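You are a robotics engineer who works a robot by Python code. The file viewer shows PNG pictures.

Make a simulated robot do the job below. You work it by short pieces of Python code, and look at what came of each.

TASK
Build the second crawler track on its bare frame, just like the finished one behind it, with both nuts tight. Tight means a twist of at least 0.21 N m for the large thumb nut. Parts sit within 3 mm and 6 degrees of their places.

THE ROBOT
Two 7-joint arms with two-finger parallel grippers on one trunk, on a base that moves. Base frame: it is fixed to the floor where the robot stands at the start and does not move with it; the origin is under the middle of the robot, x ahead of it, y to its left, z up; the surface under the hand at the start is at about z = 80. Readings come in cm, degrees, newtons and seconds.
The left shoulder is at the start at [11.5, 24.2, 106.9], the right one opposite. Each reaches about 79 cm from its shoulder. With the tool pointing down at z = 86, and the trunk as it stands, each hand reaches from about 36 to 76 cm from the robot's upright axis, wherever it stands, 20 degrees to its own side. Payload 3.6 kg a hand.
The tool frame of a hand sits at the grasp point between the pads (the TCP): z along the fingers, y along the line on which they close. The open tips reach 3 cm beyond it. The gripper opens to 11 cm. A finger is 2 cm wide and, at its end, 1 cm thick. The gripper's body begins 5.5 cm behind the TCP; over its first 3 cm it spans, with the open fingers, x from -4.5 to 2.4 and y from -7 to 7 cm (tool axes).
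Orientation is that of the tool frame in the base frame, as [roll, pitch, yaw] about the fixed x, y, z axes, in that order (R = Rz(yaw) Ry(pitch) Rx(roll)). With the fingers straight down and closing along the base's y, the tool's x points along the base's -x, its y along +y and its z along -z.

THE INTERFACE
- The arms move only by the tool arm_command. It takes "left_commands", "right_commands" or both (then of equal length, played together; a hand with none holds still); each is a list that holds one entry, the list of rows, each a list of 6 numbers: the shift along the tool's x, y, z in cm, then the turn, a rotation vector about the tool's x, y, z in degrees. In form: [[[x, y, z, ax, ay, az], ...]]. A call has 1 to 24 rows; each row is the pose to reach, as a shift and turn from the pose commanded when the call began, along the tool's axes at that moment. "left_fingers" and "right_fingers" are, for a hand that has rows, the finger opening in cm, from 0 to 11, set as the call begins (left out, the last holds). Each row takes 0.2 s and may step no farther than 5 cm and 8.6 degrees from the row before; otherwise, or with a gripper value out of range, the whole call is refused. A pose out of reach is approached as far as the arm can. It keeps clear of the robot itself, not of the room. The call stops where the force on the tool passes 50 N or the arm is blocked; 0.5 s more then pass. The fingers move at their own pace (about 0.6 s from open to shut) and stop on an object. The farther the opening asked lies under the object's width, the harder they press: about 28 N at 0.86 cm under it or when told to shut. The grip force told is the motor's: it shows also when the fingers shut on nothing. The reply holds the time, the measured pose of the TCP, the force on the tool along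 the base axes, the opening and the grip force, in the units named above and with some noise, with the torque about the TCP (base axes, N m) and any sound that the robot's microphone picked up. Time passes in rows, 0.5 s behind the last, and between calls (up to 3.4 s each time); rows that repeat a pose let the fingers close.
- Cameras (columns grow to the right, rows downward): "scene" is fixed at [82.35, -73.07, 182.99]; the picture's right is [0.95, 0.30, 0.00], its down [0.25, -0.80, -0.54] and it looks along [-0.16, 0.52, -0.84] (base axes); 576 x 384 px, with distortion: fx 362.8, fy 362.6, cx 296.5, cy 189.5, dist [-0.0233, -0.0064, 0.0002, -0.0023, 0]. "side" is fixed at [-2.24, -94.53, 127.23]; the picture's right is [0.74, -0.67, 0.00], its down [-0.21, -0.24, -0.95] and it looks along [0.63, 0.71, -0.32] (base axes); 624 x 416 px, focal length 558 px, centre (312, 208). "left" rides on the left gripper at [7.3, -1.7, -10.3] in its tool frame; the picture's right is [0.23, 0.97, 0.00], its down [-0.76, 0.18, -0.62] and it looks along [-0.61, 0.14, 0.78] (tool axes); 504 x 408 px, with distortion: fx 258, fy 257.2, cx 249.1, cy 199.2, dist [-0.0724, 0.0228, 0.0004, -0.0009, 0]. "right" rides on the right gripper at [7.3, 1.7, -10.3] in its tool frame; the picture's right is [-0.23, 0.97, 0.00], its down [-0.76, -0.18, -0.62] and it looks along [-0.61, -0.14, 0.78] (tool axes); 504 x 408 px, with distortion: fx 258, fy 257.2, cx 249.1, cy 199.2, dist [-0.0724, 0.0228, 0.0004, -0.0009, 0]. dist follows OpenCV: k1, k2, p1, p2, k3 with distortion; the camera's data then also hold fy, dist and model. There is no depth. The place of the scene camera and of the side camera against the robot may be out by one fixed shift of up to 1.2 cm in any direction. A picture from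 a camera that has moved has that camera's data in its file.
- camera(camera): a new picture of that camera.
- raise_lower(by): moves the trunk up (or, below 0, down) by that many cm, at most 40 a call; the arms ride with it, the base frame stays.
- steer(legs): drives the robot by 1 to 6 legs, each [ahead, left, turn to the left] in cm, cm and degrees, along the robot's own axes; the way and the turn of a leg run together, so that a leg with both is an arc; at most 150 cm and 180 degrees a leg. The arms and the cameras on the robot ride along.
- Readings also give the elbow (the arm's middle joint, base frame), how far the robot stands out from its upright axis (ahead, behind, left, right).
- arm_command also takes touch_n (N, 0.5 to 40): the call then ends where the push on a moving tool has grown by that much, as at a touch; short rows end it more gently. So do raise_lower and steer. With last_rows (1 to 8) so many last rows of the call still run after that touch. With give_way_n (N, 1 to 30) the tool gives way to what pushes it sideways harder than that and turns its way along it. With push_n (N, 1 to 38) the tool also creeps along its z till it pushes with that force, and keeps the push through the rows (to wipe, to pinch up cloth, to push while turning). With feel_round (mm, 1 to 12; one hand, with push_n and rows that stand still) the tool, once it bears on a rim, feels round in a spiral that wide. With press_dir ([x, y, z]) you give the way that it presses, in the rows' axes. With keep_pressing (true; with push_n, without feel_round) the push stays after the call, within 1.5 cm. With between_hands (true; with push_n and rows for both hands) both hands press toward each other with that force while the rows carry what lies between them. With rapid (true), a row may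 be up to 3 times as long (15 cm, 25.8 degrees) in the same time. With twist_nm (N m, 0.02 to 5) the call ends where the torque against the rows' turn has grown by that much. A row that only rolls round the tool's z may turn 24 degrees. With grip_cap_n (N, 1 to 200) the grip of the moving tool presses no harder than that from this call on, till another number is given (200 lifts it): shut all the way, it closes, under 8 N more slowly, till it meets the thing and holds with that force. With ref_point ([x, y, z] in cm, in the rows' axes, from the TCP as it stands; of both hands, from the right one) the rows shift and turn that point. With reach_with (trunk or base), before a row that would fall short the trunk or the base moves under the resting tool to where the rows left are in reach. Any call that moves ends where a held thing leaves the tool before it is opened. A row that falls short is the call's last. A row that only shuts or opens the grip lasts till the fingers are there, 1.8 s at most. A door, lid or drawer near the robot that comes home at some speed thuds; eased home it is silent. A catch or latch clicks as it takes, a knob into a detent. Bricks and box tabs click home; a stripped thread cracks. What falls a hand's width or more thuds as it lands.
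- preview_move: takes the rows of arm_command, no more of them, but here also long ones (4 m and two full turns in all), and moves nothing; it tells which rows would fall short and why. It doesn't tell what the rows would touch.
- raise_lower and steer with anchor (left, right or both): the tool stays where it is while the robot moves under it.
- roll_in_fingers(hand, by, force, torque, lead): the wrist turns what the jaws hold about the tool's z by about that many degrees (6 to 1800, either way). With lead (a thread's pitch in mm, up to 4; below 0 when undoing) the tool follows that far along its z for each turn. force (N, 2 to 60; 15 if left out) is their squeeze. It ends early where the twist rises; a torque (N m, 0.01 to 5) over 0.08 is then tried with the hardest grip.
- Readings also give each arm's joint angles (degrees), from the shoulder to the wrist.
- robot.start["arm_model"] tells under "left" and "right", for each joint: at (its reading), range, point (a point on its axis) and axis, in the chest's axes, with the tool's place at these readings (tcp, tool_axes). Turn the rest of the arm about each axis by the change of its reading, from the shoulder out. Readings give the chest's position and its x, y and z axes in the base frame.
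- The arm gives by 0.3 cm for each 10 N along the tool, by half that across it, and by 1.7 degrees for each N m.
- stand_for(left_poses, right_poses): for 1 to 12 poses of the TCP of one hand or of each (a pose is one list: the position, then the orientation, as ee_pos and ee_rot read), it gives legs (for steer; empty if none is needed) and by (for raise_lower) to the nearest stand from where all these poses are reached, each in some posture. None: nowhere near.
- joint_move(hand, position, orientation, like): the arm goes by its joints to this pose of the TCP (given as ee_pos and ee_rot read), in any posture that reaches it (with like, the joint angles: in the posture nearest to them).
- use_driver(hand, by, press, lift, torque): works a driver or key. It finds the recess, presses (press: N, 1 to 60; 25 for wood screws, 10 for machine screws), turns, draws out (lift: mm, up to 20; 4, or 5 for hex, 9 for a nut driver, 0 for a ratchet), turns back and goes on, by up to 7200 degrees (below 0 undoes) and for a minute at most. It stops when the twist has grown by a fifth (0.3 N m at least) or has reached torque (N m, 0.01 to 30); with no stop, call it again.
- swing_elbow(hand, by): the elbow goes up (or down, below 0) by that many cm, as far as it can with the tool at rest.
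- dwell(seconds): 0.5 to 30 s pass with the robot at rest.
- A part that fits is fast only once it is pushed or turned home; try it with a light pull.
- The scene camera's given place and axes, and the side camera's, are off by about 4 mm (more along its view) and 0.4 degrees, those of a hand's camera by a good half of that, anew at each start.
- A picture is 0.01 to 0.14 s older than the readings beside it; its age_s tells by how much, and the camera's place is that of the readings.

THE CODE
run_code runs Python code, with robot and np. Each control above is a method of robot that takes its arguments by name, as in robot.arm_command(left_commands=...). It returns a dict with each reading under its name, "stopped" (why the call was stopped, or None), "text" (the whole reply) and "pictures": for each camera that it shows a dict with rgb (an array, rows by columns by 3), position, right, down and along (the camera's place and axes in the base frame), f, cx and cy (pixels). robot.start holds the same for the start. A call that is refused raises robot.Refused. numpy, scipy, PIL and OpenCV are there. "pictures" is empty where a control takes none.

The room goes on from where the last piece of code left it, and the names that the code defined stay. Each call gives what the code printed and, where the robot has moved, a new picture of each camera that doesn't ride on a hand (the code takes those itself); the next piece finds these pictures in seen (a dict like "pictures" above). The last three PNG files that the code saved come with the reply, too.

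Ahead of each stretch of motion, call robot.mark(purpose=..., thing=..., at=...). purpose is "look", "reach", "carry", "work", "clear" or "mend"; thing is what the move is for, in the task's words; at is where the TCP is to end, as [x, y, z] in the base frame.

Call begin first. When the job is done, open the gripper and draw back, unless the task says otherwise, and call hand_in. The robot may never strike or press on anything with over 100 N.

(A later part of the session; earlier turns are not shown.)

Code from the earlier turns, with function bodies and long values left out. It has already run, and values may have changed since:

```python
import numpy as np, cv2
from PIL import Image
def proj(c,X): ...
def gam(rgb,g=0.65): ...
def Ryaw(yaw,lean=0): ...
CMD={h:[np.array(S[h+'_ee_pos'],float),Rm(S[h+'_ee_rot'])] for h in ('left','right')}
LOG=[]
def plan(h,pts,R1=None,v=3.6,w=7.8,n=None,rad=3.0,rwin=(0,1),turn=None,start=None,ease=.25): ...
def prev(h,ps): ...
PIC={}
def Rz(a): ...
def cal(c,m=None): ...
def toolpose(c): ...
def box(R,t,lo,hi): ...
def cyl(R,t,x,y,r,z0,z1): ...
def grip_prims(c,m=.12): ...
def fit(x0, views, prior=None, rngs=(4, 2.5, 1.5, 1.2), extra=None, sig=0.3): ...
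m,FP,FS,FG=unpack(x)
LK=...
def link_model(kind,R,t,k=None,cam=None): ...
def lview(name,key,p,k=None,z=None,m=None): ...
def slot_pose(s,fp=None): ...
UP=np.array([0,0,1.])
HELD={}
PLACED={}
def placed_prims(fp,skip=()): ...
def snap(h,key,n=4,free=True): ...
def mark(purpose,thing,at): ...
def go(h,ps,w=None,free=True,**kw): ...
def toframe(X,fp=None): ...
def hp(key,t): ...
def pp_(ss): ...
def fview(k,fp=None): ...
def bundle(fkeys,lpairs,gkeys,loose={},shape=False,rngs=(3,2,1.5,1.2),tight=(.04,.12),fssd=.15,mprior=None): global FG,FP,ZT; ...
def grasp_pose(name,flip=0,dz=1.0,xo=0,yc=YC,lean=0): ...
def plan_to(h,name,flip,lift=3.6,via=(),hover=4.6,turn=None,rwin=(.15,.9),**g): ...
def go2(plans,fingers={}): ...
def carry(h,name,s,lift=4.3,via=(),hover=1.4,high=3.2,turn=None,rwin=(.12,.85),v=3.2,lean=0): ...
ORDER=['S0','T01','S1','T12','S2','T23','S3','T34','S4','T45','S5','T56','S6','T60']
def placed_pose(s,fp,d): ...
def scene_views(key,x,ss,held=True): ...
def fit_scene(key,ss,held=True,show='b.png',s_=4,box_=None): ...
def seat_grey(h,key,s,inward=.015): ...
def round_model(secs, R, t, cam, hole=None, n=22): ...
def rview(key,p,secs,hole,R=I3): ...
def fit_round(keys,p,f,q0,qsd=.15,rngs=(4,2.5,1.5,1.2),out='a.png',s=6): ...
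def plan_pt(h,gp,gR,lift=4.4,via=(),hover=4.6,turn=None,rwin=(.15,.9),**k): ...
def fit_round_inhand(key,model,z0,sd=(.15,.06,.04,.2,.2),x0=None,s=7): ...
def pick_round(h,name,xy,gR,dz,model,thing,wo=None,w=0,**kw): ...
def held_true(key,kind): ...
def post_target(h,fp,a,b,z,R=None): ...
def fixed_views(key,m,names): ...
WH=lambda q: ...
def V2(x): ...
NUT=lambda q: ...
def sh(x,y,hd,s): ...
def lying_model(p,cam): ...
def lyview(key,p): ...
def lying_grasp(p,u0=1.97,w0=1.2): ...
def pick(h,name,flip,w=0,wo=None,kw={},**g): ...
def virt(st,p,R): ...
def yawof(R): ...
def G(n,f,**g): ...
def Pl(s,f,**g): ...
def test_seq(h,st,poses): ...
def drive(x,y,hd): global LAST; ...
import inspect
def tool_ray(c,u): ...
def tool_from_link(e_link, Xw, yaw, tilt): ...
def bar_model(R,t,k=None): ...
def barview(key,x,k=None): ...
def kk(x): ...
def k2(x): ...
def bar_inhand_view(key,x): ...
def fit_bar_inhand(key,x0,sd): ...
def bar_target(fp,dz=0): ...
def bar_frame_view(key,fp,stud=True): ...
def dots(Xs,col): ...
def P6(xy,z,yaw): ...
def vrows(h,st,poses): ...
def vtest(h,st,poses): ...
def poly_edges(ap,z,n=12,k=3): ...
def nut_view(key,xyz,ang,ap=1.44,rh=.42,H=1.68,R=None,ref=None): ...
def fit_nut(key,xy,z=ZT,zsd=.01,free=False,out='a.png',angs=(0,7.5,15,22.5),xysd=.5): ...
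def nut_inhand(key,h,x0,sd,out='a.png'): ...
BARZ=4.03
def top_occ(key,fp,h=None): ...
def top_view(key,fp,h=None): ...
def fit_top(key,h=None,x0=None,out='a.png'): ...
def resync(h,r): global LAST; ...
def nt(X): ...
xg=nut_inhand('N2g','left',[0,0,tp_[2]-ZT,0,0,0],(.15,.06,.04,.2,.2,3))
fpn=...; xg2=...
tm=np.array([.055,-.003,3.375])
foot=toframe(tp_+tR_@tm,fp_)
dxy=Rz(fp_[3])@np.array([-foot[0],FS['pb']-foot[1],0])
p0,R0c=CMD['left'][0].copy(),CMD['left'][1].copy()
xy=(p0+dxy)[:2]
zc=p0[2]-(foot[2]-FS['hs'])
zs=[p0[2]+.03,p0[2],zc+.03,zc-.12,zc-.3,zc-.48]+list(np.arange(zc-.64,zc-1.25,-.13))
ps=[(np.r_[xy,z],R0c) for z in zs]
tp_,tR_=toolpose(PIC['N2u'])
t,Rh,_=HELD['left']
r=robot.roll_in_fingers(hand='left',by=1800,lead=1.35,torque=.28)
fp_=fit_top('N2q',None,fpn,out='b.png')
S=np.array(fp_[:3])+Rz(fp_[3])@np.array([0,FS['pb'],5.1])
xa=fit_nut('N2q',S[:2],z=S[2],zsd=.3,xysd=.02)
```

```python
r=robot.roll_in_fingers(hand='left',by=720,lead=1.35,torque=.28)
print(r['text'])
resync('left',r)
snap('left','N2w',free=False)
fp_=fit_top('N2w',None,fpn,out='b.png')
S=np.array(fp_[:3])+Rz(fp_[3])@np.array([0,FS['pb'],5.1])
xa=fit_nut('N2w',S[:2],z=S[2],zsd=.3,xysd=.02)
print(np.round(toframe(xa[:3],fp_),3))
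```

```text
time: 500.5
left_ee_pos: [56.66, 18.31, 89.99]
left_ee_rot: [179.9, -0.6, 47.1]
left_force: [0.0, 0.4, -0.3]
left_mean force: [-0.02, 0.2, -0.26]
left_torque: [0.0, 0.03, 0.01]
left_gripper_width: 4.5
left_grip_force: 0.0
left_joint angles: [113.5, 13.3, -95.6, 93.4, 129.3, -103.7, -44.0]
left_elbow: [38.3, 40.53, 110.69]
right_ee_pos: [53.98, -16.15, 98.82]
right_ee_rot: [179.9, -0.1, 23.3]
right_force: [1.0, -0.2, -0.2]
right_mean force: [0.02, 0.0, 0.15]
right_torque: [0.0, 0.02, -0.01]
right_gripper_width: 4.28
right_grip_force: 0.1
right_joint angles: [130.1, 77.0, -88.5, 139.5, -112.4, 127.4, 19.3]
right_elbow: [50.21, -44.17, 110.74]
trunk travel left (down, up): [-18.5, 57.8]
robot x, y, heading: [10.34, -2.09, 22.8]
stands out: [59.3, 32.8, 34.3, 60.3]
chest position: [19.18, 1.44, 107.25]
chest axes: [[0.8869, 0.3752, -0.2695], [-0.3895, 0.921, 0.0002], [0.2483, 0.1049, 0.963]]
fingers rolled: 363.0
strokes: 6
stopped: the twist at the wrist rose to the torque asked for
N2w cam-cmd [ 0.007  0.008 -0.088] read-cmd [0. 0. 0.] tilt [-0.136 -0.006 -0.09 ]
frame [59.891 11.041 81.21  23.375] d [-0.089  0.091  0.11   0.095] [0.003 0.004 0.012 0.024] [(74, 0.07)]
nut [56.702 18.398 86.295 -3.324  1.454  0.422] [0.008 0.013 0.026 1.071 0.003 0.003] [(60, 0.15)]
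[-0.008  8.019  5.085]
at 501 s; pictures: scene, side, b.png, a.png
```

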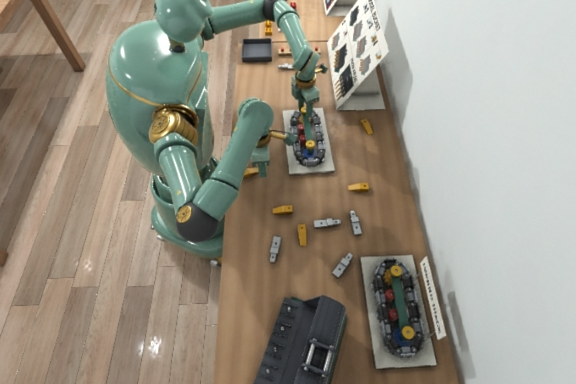

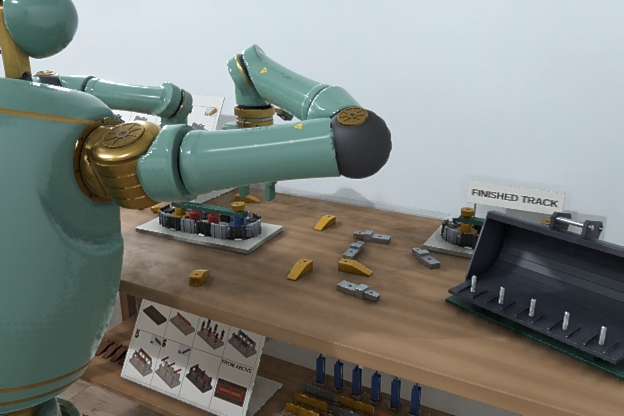

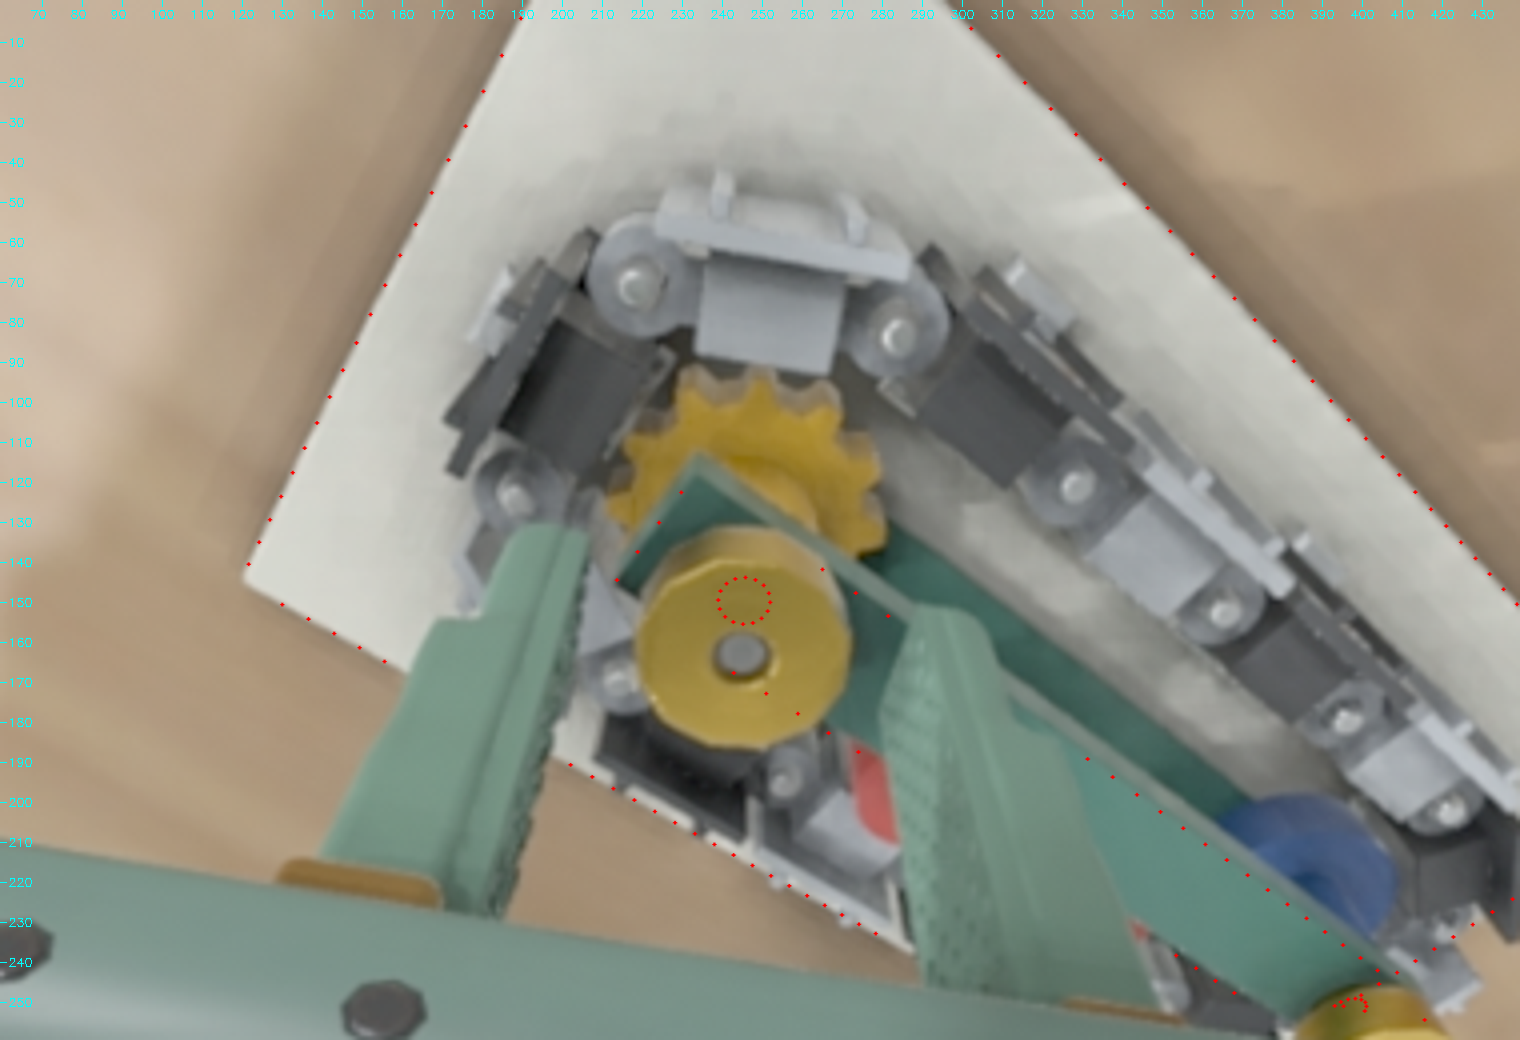

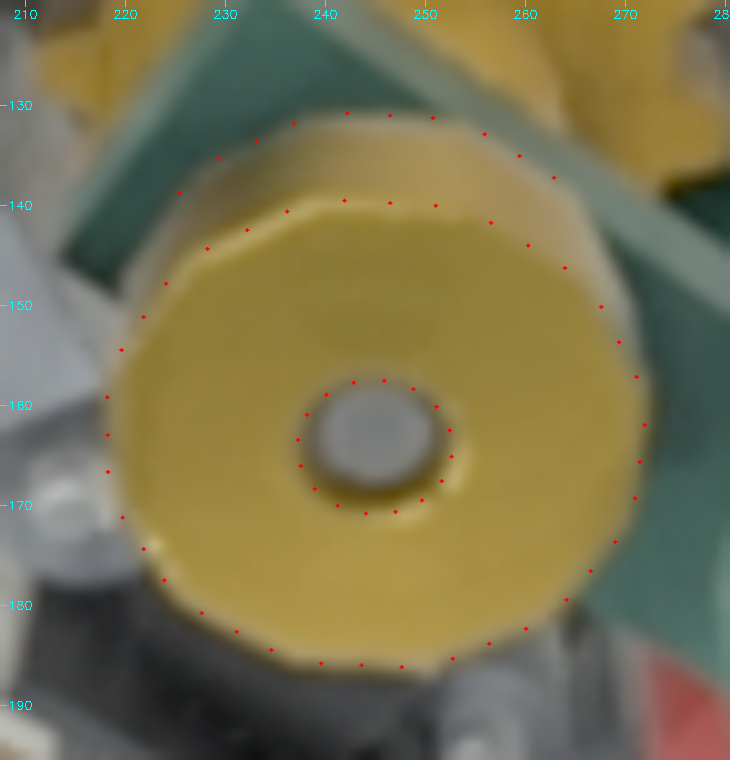

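```python
def check_links(key,h=None):
    fp=fit_top(key,h,None,out=None)
    c=cal(PIC[key]); out={}
    for s in ORDER:
        kind=PLACED[s][0]
        t0_,a0_=slot_pose(s,fp)
        u=np.array(proj(c,t0_+UP*1.5)).ravel()
        if not(25<u[0]<480 and 20<u[1]<215): continue
        Rf=Rz(fp[3]); tf=np.array(fp[:3])
        base_occ=list(grip_prims(PIC[key]))+list(placed_prims(fp,skip=(s,)))+[box(Rf,tf,(-1.25,-9.9,BARZ),(1.25,9.9,BARZ+1.05))]+[cyl(Rf,tf,0,sg*8,1.65,5.0,7.4) for sg in (1,-1)]
        cp_=np.array(c['position'])
        def V(x):
            R=Rz(a0_+x[3]); t=t0_+Rz(a0_)@np.array([x[0],x[1],0])+UP*(x[2]+.06)
            m=link_model(kind,R,t,LK,cp_)
            E,occ=(m if isinstance(m,tuple) else (m,[]))
            return [(c,E,base_occ+list(occ))]
        try:
            x,sd,info=fit(np.zeros(4),V,prior=(np.zeros(4),np.array([.3,.3,.1,4])),rngs=(3.5,2.5,1.5,1.2))
            if info[0][0]>=35: out[s]=(np.round(x,2),info[0])
        except Exception as e: print(s,'ERR',e)
    return out
RES={}
for key,h in (('N1q',None),('N1r',None),('N1h',None),('BARc',None),('N2w',None),('N2q',None),('N2h',None)):
    o=check_links(key,h)
    for s,v in o.items(): RES.setdefault(s,[]).append((key,v))
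for s in ORDER:
    print(s,PLACED[s],' | '.join(f"{k} {v[0]} {v[1]}" for k,v in RES.get(s,[])))
```

```text
s (`:`), ellipsis (`...`), numpy.newaxis (`None`) and integer or boolean arrays are valid indices
T56 ERR only integers, slices (`:`), ellipsis (`...`), numpy.newaxis (`None`) and integer or boolean arrays are valid indices
S6 ERR only integers, slices (`:`), ellipsis (`...`), numpy.newaxis (`None`) and integer or boolean arrays are valid indices
T60 ERR only integers, slices (`:`), ellipsis (`...`), numpy.newaxis (`None`) and integer or boolean arrays are valid indices
frame [59.722 11.013 81.109 23.525] d [-0.258  0.063  0.009  0.245] [0.004 0.004 0.012 0.024] [(73, 0.09)]
T01 ERR only integers, slices (`:`), ellipsis (`...`), numpy.newaxis (`None`) and integer or boolean arrays are valid indices
S1 ERR only integers, slices (`:`), ellipsis (`...`), numpy.newaxis (`None`) and integer or boolean arrays are valid indices
T12 ERR only integers, slices (`:`), ellipsis (`...`), numpy.newaxis (`None`) and integer or boolean arrays are valid indices
S2 ERR only integers, slices (`:`), ellipsis (`...`), numpy.newaxis (`None`) and integer or boolean arrays are valid indices
T23 ERR only integers, slices (`:`), ellipsis (`...`), numpy.newaxis (`None`) and integer or boolean arrays are valid indices
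S3 ERR only integers, slices (`:`), ellipsis (`...`), numpy.newaxis (`None`) and integer or boolean arrays are valid indices
T34 ERR only integers, slices (`:`), ellipsis (`...`), numpy.newaxis (`None`) and integer or boolean arrays are valid indices
S4 ERR only integers, slices (`:`), ellipsis (`...`), numpy.newaxis (`None`) and integer or boolean arrays are valid indices
T45 ERR only integers, slices (`:`), ellipsis (`...`), numpy.newaxis (`None`) and integer or boolean arrays are valid indices
S5 ERR only integers, slices (`:`), ellipsis (`...`), numpy.newaxis (`None`) and integer or boolean arrays are valid indices
frame [59.919 10.958 81.06  23.45 ] d [-0.061  0.008 -0.04   0.17 ] [0.011 0.009 0.015 0.04 ] [(67, 0.05)]
S1 ERR only integers, slices (`:`), ellipsis (`...`), numpy.newaxis (`None`) and integer or boolean arrays are valid indices
T12 ERR only integers, slices (`:`), ellipsis (`...`), numpy.newaxis (`None`) and integer or boolean arrays are valid indices
S2 ERR only integers, slices (`:`), ellipsis (`...`), numpy.newaxis (`None`) and integer or boolean arrays are valid indices
T23 ERR only integers, slices (`:`), ellipsis (`...`), numpy.newaxis (`None`) and integer or boolean arrays are valid indices
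S3 ERR only integers, slices (`:`), ellipsis (`...`), numpy.newaxis (`None`) and integer or boolean arrays are valid indices
T34 ERR only integers, slices (`:`), ellipsis (`...`), numpy.newaxis (`None`) and integer or boolean arrays are valid indices
S4 ERR only integers, slices (`:`), ellipsis (`...`), numpy.newaxis (`None`) and integer or boolean arrays are valid indices
T45 ERR only integers, slices (`:`), ellipsis (`...`), numpy.newaxis (`None`) and integer or boolean arrays are valid indices
frame [59.906 10.918 80.981 23.452] d [-0.074 -0.032 -0.119  0.172] [0.119 0.275 0.012 0.042] [(59, 0.04)]
S1 ERR only integers, slices (`:`), ellipsis (`...`), numpy.newaxis (`None`) and integer or boolean arrays are valid indices
T12 ERR only integers, slices (`:`), ellipsis (`...`), numpy.newaxis (`None`) and integer or boolean arrays are valid indices
S2 ERR only integers, slices (`:`), ellipsis (`...`), numpy.newaxis (`None`) and integer or boolean arrays are valid indices
T23 ERR only integers, slices (`:`), ellipsis (`...`), numpy.newaxis (`None`) and integer or boolean arrays are valid indices
T45 ERR only integers, slices (`:`), ellipsis (`...`), numpy.newaxis (`None`) and integer or boolean arrays are valid indices
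S5 ERR only integers, slices (`:`), ellipsis (`...`), numpy.newaxis (`None`) and integer or boolean arrays are valid indices
T56 ERR only integers, slices (`:`), ellipsis (`...`), numpy.newaxis (`None`) and integer or boolean arrays are valid indices
S6 ERR only integers, slices (`:`), ellipsis (`...`), numpy.newaxis (`None`) and integer or boolean arrays are valid indices
T60 ERR only integers, slices (`:`), ellipsis (`...`), numpy.newaxis (`None`) and integer or boolean arrays are valid indices
frame [59.891 11.041 81.209 23.376] d [-0.089  0.091  0.109  0.096] [0.003 0.004 0.012 0.024] [(74, 0.07)]
S0 ERR only integers, slices (`:`), ellipsis (`...`), numpy.newaxis (`None`) and integer or boolean arrays are valid indices
T01 ERR only integers, slices (`:`), ellipsis (`...`), numpy.newaxis (`None`) and integer or boolean arrays are valid indices
S1 ERR only integers, slices (`:`), ellipsis (`...`), numpy.newaxis (`None`) and integer or boolean arrays are valid indices
T12 ERR only integers, slices (`:`), ellipsis (`...`), numpy.newaxis (`None`) and integer or boolean arrays are valid indices
S2 ERR only integers, slices (`:`), ellipsis (`...`), numpy.newaxis (`None`) and integer or boolean arrays are valid indices
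T23 ERR only integers, slices (`:`), ellipsis (`...`), numpy.newaxis (`None`) and integer or boolean arrays are valid indices
S3 ERR only integers, slices (`:`), ellipsis (`...`), numpy.newaxis (`None`) and integer or boolean arrays are valid indices
T56 ERR only integers, slices (`:`), ellipsis (`...`), numpy.newaxis (`None`) and integer or boolean arrays are valid indices
S6 ERR only integers, slices (`:`), ellipsis (`...`), numpy.newaxis (`None`) and integer or boolean arrays are valid indices
T60 ERR only integers, slices (`:`), ellipsis (`...`), numpy.newaxis (`None`) and integer or boolean arrays are valid indices
frame [60.02  11.067 81.089 23.244] d [ 0.04   0.117 -0.011 -0.036] [0.008 0.015 0.01  0.057] [(48, 0.06)]
S0 ERR only integers, slices (`:`), ellipsis (`...`), numpy.newaxis (`None`) and integer or boolean arrays are valid indices
T01 ERR only integers, slices (`:`), ellipsis (`...`), numpy.newaxis (`None`) and integer or boolean arrays are valid indices
S1 ERR only integers, slices (`:`), ellipsis (`...`), numpy.newaxis (`None`) and integer or boolean arrays are valid indices
T12 ERR only integers, slices (`:`), ellipsis (`...`), numpy.newaxis (`None`) and integer or boolean arrays are valid indices
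T56 ERR only integers, slices (`:`), ellipsis (`...`), numpy.newaxis (`None`) and integer or boolean arrays are valid indices
S6 ERR only integers, slices (`:`), ellipsis (`...`), numpy.newaxis (`None`) and integer or boolean arrays are valid indices
T60 ERR only integers, slices (`:`), ellipsis (`...`), numpy.newaxis (`None`) and integer or boolean arrays are valid indices
frame [59.862 11.077 81.113 23.245] d [-0.118  0.127  0.013 -0.035] [0.004 0.005 0.012 0.029] [(79, 0.04)]
S0 ERR only integers, slices (`:`), ellipsis (`...`), numpy.newaxis (`None`) and integer or boolean arrays are valid indices
T01 ERR only integers, slices (`:`), ellipsis (`...`), numpy.newaxis (`None`) and integer or boolean arrays are valid indices
S1 ERR only integers, slices (`:`), ellipsis (`...`), numpy.newaxis (`None`) and integer or boolean arrays are valid indices
T12 ERR only integers, slices (`:`), ellipsis (`...`), numpy.newaxis (`None`) and integer or boolean arrays are valid indices
S2 ERR only integers, slices (`:`), ellipsis (`...`), numpy.newaxis (`None`) and integer or boolean arrays are valid indices
T45 ERR only integers, slices (`:`), ellipsis (`...`), numpy.newaxis (`None`) and integer or boolean arrays are valid indices
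S5 ERR only integers, slices (`:`), ellipsis (`...`), numpy.newaxis (`None`) and integer or boolean arrays are valid indices
T56 ERR only integers, slices (`:`), ellipsis (`...`), numpy.newaxis (`None`) and integer or boolean arrays are valid indices
S6 ERR only integers, slices (`:`), ellipsis (`...`), numpy.newaxis (`None`) and integer or boolean arrays are valid indices
T60 ERR only integers, slices (`:`), ellipsis (`...`), numpy.newaxis (`None`) and integer or boolean arrays are valid indices
S0 B2 
T01 G1 
S1 B3 
T12 G7 
S2 B6 
T23 G5 
S3 B7 
T34 G6 
S4 B4 
T45 G4 
S5 B5 
T56 G3 
S6 B1 
T60 G2
at 501 s; pictures: none, as the robot has not moved
```

```python
import traceback
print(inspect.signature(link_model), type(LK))
try:
    m=link_model('G',np.eye(3),np.zeros(3),LK,np.array([0,0,20.]))
    print(type(m),[type(a) for a in m])
except Exception: traceback.print_exc()
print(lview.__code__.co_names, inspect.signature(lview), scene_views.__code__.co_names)
```

```text
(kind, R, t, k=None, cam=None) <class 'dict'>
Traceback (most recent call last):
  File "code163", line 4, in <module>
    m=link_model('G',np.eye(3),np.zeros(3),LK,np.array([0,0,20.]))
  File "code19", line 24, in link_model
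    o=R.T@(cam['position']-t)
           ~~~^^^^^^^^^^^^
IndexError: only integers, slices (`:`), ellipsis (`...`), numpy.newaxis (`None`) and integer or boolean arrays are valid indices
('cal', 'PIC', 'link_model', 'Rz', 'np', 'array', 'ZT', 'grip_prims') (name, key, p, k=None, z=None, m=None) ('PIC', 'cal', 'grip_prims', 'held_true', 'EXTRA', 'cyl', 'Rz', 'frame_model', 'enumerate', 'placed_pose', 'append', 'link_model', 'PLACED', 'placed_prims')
at 501 s; pictures: none, as the robot has not moved
```

```python
import io,contextlib
def check_links(key,h=None):
    with contextlib.redirect_stdout(io.StringIO()): fp=fit_top(key,h,None,out=None)
    c=cal(PIC[key]); out={}
    for s in ORDER:
        kind=PLACED[s][0]
        t0_,a0_=slot_pose(s,fp)
        u=np.array(proj(c,t0_+UP*1.5)).ravel()
        if not(25<u[0]<480 and 20<u[1]<215): continue
        Rf=Rz(fp[3]); tf=np.array(fp[:3])
        base_occ=list(grip_prims(PIC[key]))+list(placed_prims(fp,skip=(s,)))+[box(Rf,tf,(-1.25,-9.9,BARZ),(1.25,9.9,BARZ+1.05))]+[cyl(Rf,tf,0,sg*8,1.65,5.0,7.4) for sg in (1,-1)]
        def V(x):
            R=Rz(a0_+x[3]); t=t0_+Rz(a0_)@np.array([x[0],x[1],0])+UP*(x[2]+.06)
            m=link_model(kind,R,t,None,c)
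            return [(c,m[0],base_occ+list(m[1]))]
        try:
            x,sd,info=fit(np.zeros(4),V,prior=(np.zeros(4),np.array([.3,.3,.1,4])),rngs=(3.5,2.5,1.5,1.2))
            if info[0][0]>=35: out[s]=(np.round(x,2),info[0])
        except Exception as e: print(s,'ERR',str(e)[:60])
    return out
RES={}
for key,h in (('N1q',None),('N1r',None),('N1h',None),('N2w',None),('N2q',None),('N2h',None)):
    o=check_links(key,h)
    for s,v in o.items(): RES.setdefault(s,[]).append((key,v))
for s in ORDER:
    print(s,PLACED[s],' | '.join(f"{k} {list(map(float,v[0]))} {v[1]}" for k,v in RES.get(s,[])))
```

```text
S0 B2 N2w [0.11, -0.0, 0.07, 2.58] (76, 0.24) | N2h [0.18, -0.02, -0.0, 3.33] (87, 0.28)
T01 G1 N1r [-0.05, 0.15, 0.06, -2.36] (58, 0.09) | N2w [-0.01, 0.11, 0.14, -2.6] (77, 0.13) | N2h [0.1, 0.18, -0.03, -2.53] (57, 0.14)
S1 B3 N1q [-0.08, -0.05, -0.06, -0.12] (59, 0.22) | N1r [-0.04, -0.0, 0.02, 0.2] (79, 0.26) | N1h [-0.08, 0.13, -0.15, -0.05] (52, 0.13) | N2w [0.08, -0.05, -0.04, -0.04] (71, 0.22) | N2q [-0.03, 0.07, -0.08, -0.53] (53, 0.21)
T12 G7 N1q [0.02, -0.03, -0.01, 0.93] (67, 0.14) | N1r [0.05, -0.0, 0.07, 1.03] (62, 0.1) | N1h [0.05, 0.08, -0.05, 1.04] (57, 0.07) | N2w [0.07, -0.02, 0.11, 1.27] (68, 0.26) | N2q [0.07, 0.05, -0.02, 0.95] (56, 0.21) | N2h [0.15, 0.03, 0.04, 0.81] (51, 0.17)
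S2 B6 N1q [0.01, 0.02, 0.02, -0.16] (87, 0.32) | N1r [-0.02, 0.02, 0.0, -0.15] (85, 0.25) | N1h [0.09, 0.04, 0.03, 0.03] (74, 0.14) | N2w [0.09, 0.0, 0.01, 0.06] (81, 0.24)
T23 G5 N1q [0.07, 0.02, 0.03, 0.5] (73, 0.16) | N1r [0.05, 0.02, 0.01, 0.51] (73, 0.13) | N2w [-0.01, 0.02, 0.19, 0.29] (64, 0.17)
S3 B7 N1q [0.04, -0.0, 0.02, -1.4] (88, 0.27) | N1r [0.02, -0.0, 0.08, -1.45] (93, 0.26) | N2w [0.14, 0.05, -0.01, -1.37] (54, 0.22)
T34 G6 N1q [0.05, 0.01, 0.03, 1.23] (51, 0.14) | N1r [0.05, -0.02, 0.02, 1.0] (65, 0.17)
S4 B4 N1h [-0.1, 0.04, -0.0, -0.24] (80, 0.29)
T45 G4 N1q [0.04, 0.13, -0.03, -0.52] (38, 0.09) | N1r [0.08, 0.09, -0.0, 0.07] (38, 0.1) | N1h [-0.04, 0.01, 0.15, 0.04] (72, 0.16) | N2h [-0.05, -0.03, 0.07, -0.17] (35, 0.1)
S5 B5 N1r [0.09, 0.1, 0.03, 0.63] (45, 0.13) | N2h [-0.05, 0.01, 0.03, 1.13] (73, 0.3)
T56 G3 N1q [0.16, 0.23, -0.05, -0.19] (42, 0.07) | N2w [0.02, 0.18, -0.01, -0.88] (45, 0.18) | N2h [0.05, 0.07, 0.15, -0.63] (63, 0.16)
S6 B1 N1q [0.16, 0.13, -0.06, -0.36] (56, 0.12) | N2w [0.02, 0.03, 0.03, -0.82] (48, 0.2) | N2q [0.05, 0.02, 0.01, -1.2] (76, 0.29) | N2h [-0.04, -0.05, 0.06, -0.71] (78, 0.2)
T60 G2 N2h [-0.03, -0.11, 0.13, -0.63] (68, 0.16)
at 501 s; pictures: none, as the robot has not moved
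```

```python
p0=CMD['left'][0].copy(); end=np.array([45.,33.,102.])
ps=plan('left',[p0+UP*6.5,end],Ryaw(60),v=3,rad=3,rwin=(.3,.95))
ok=prev('left',ps); print(len(ps),ok); assert ok.startswith('every')
mark('clear','large thumb nut',end)
r=go('left',ps)
snap('left','END_L'); snap('right','END_R')
sc=np.mean([robot.camera(camera='scene')['pictures']['scene']['rgb'].astype(float) for _ in range(4)],0)
sd_=np.mean([robot.camera(camera='side')['pictures']['side']['rgb'].astype(float) for _ in range(4)],0)
A=cv2.resize(gam(sc[95:185,270:350],.8).astype(np.uint8),None,fx=8,fy=8,interpolation=cv2.INTER_CUBIC)
B=cv2.resize(gam(sc[250:372,350:450],.8).astype(np.uint8),(590,720),interpolation=cv2.INTER_CUBIC)
Image.fromarray(np.hstack([A,B])).save('a.png')
Image.fromarray(cv2.resize(gam(sd_[180:262,130:300],.8).astype(np.uint8),None,fx=8,fy=8,interpolation=cv2.INTER_CUBIC)).save('b.png')
Image.fromarray(np.hstack([cv2.resize(gam(PIC[k]['rgb'],.8).astype(np.uint8),None,fx=1.9,fy=1.9,interpolation=cv2.INTER_CUBIC) for k in ('END_L','END_R')])).save('c.png')
```

```text
12 every row is in reach
left pos [ 44.97  32.94 101.84] rot [-179.9, 0.1, 59.9] err [-0.03 -0.06 -0.16] F [-0.1, 1.0, 1.0] T [-0.04, -0.03, 0.02] w 4.5 g 0.0 q [133.6, 46.1, -96.5, 114.7, 152.1, -116.0, -35.9]
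t 503.4 stopped None ["left joints allow a turn about the tool's z of: [160.0, -240.0]"]
END_L cam-cmd [-0.074  0.021  0.074] read-cmd [ 0.023 -0.04  -0.116] tilt [-0.173  0.093  0.001]
END_R cam-cmd [ 0.068 -0.035 -0.103] read-cmd [-0.035 -0.05  -0.045] tilt [ 0.133 -0.003  0.114]
at 503 s; pictures: scene, side, a.png, b.png, c.png
```

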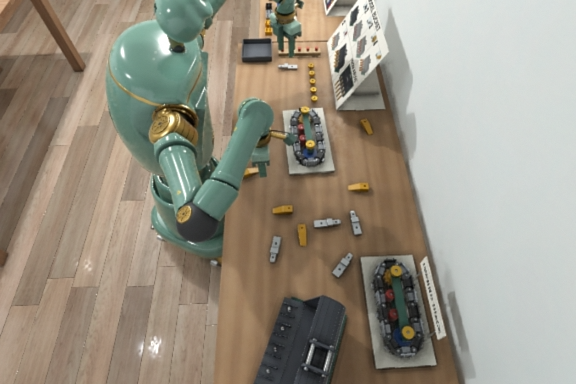

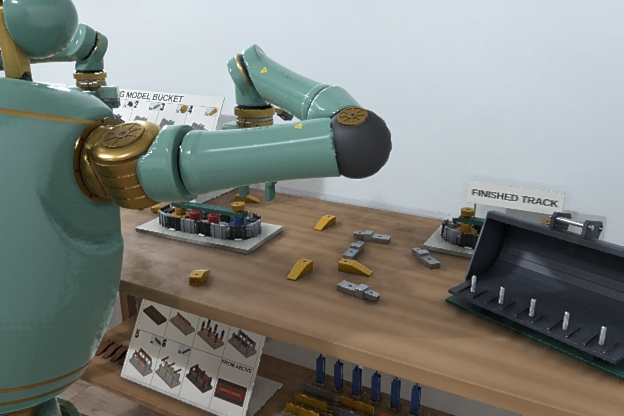

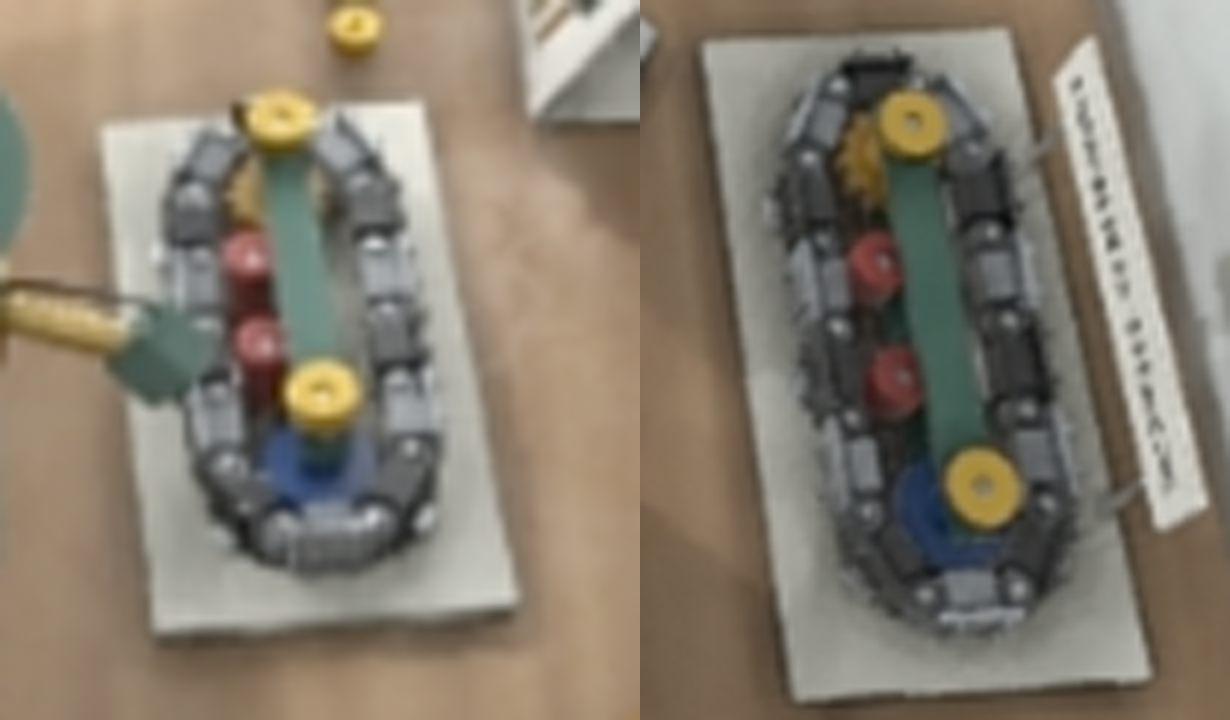

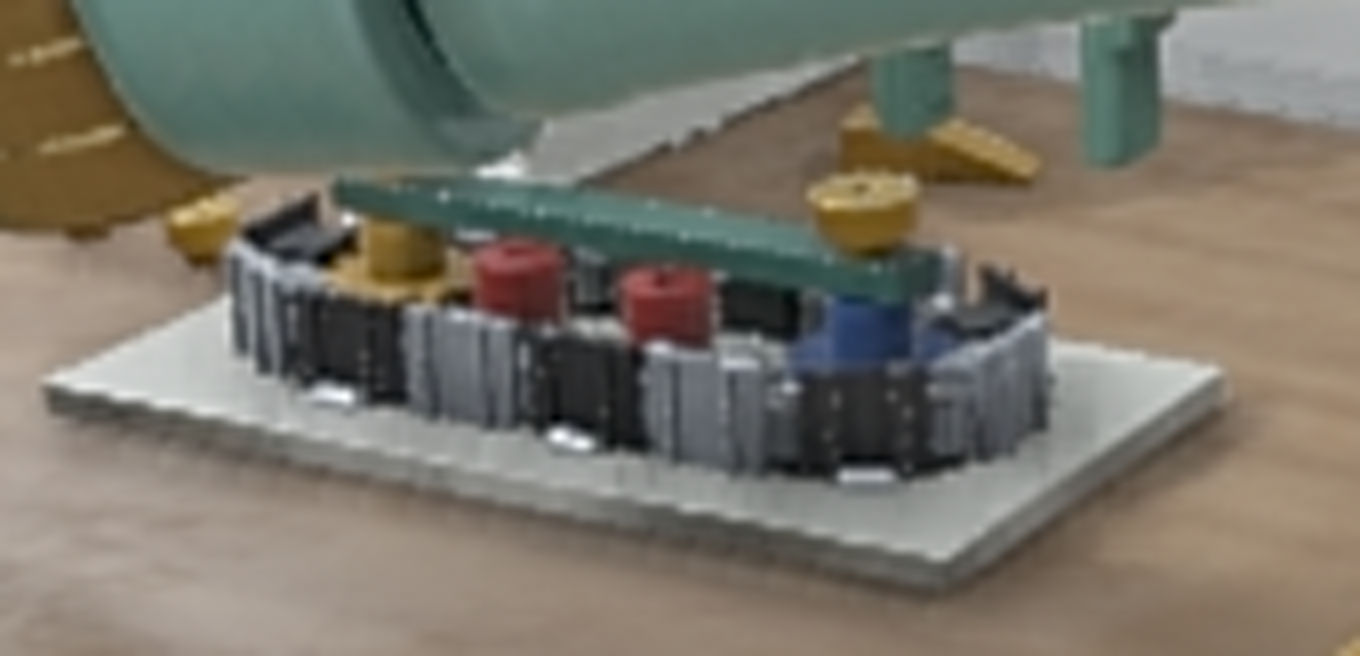

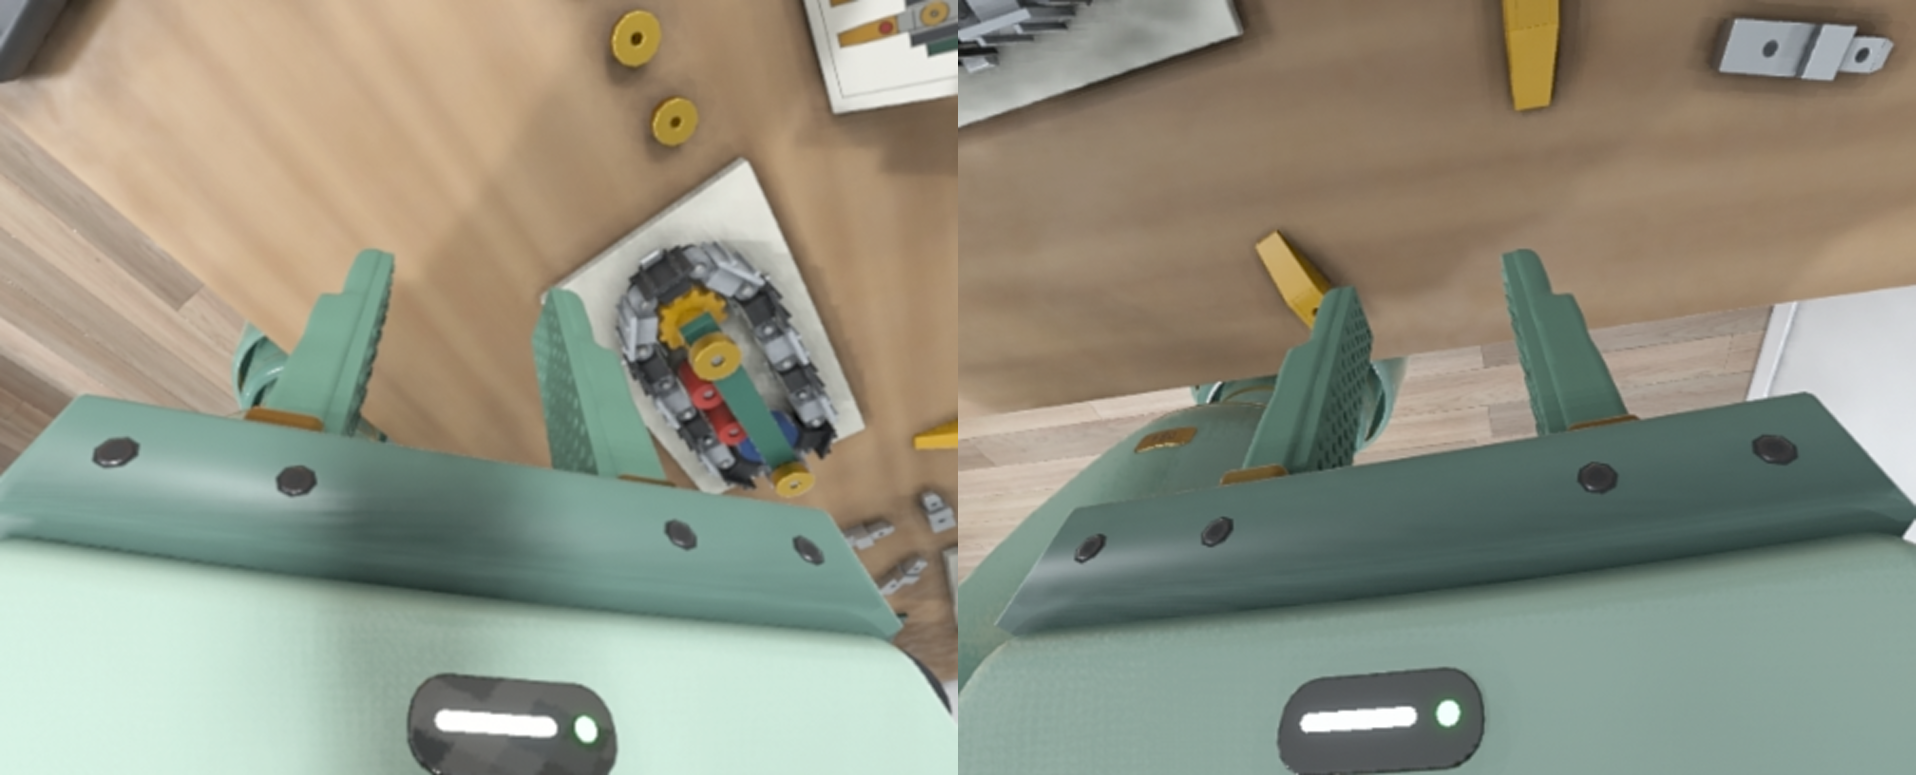

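```python
s0=robot.start['pictures']['scene']['rgb'].astype(float)
A=cv2.resize(gam(s0[:,200:480],.8).astype(np.uint8),None,fx=3,fy=3,interpolation=cv2.INTER_CUBIC)
B=cv2.resize(gam(sc[:,200:480],.8).astype(np.uint8),None,fx=3,fy=3,interpolation=cv2.INTER_CUBIC)
Image.fromarray(np.hstack([A,B])).save('a.png')
mx=0
for e in LOG:
    e=e if isinstance(e,dict) else next((q for q in e if isinstance(q,dict) and 'text' in q),{})
    tx=e.get('text','')
    for ln in tx.split('\n'):
        if any(w in ln.lower() for w in ('sound','crack','thud','click','bump','left the tool','50 n','blocked')): print(e.get('time'),ln)
    for h in ('left','right'):
        if h+'_force' in e: mx=max(mx,np.linalg.norm(e[h+'_force']))
print(len(LOG),'largest force read',round(mx,1))
```

```text
106.2 stopped in row 11 (left hand): the held thing left the tool; the commanded pose is now the measured one
160.8 stopped in row 8 (left hand): the held thing left the tool; the commanded pose is now the measured one
231.7 stopped in row 8 (right hand): the held thing left the tool; the commanded pose is now the measured one
156 largest force read 5.8
at 503 s; pictures: a.png
```

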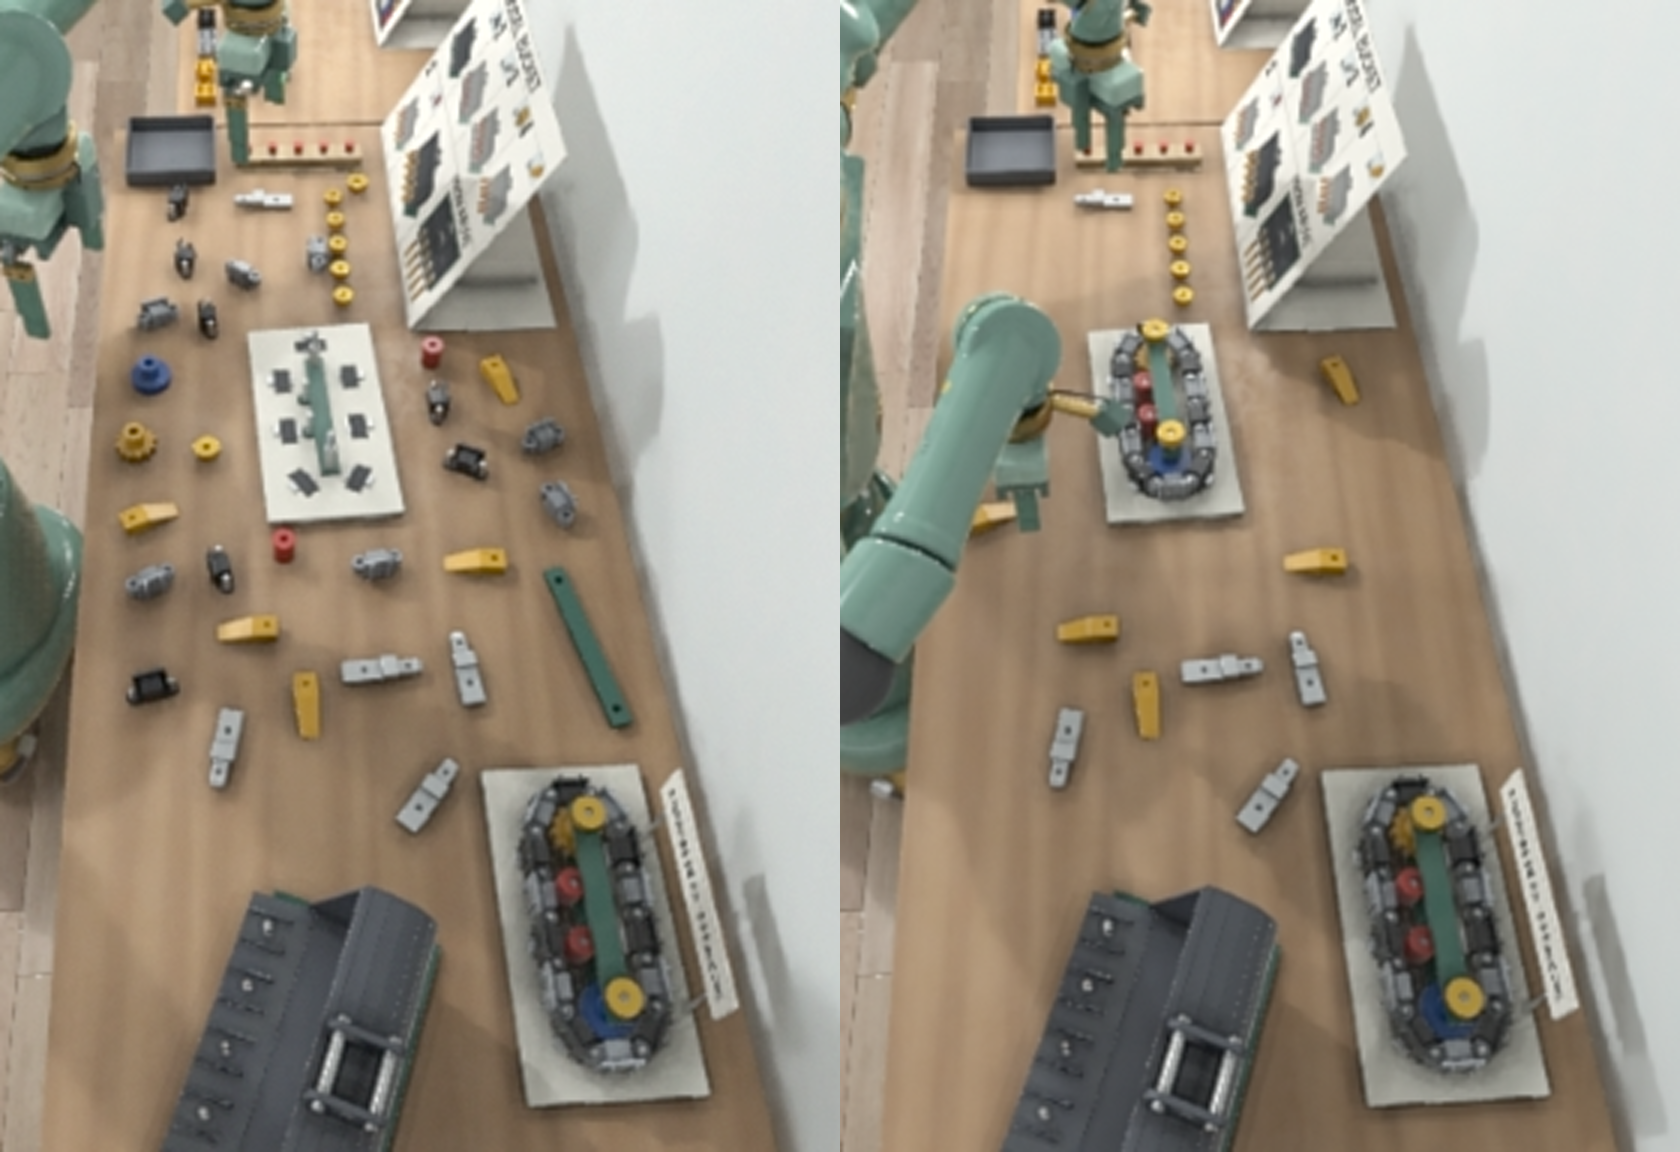

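Request:
hand_in()

```text
Handed in.
```

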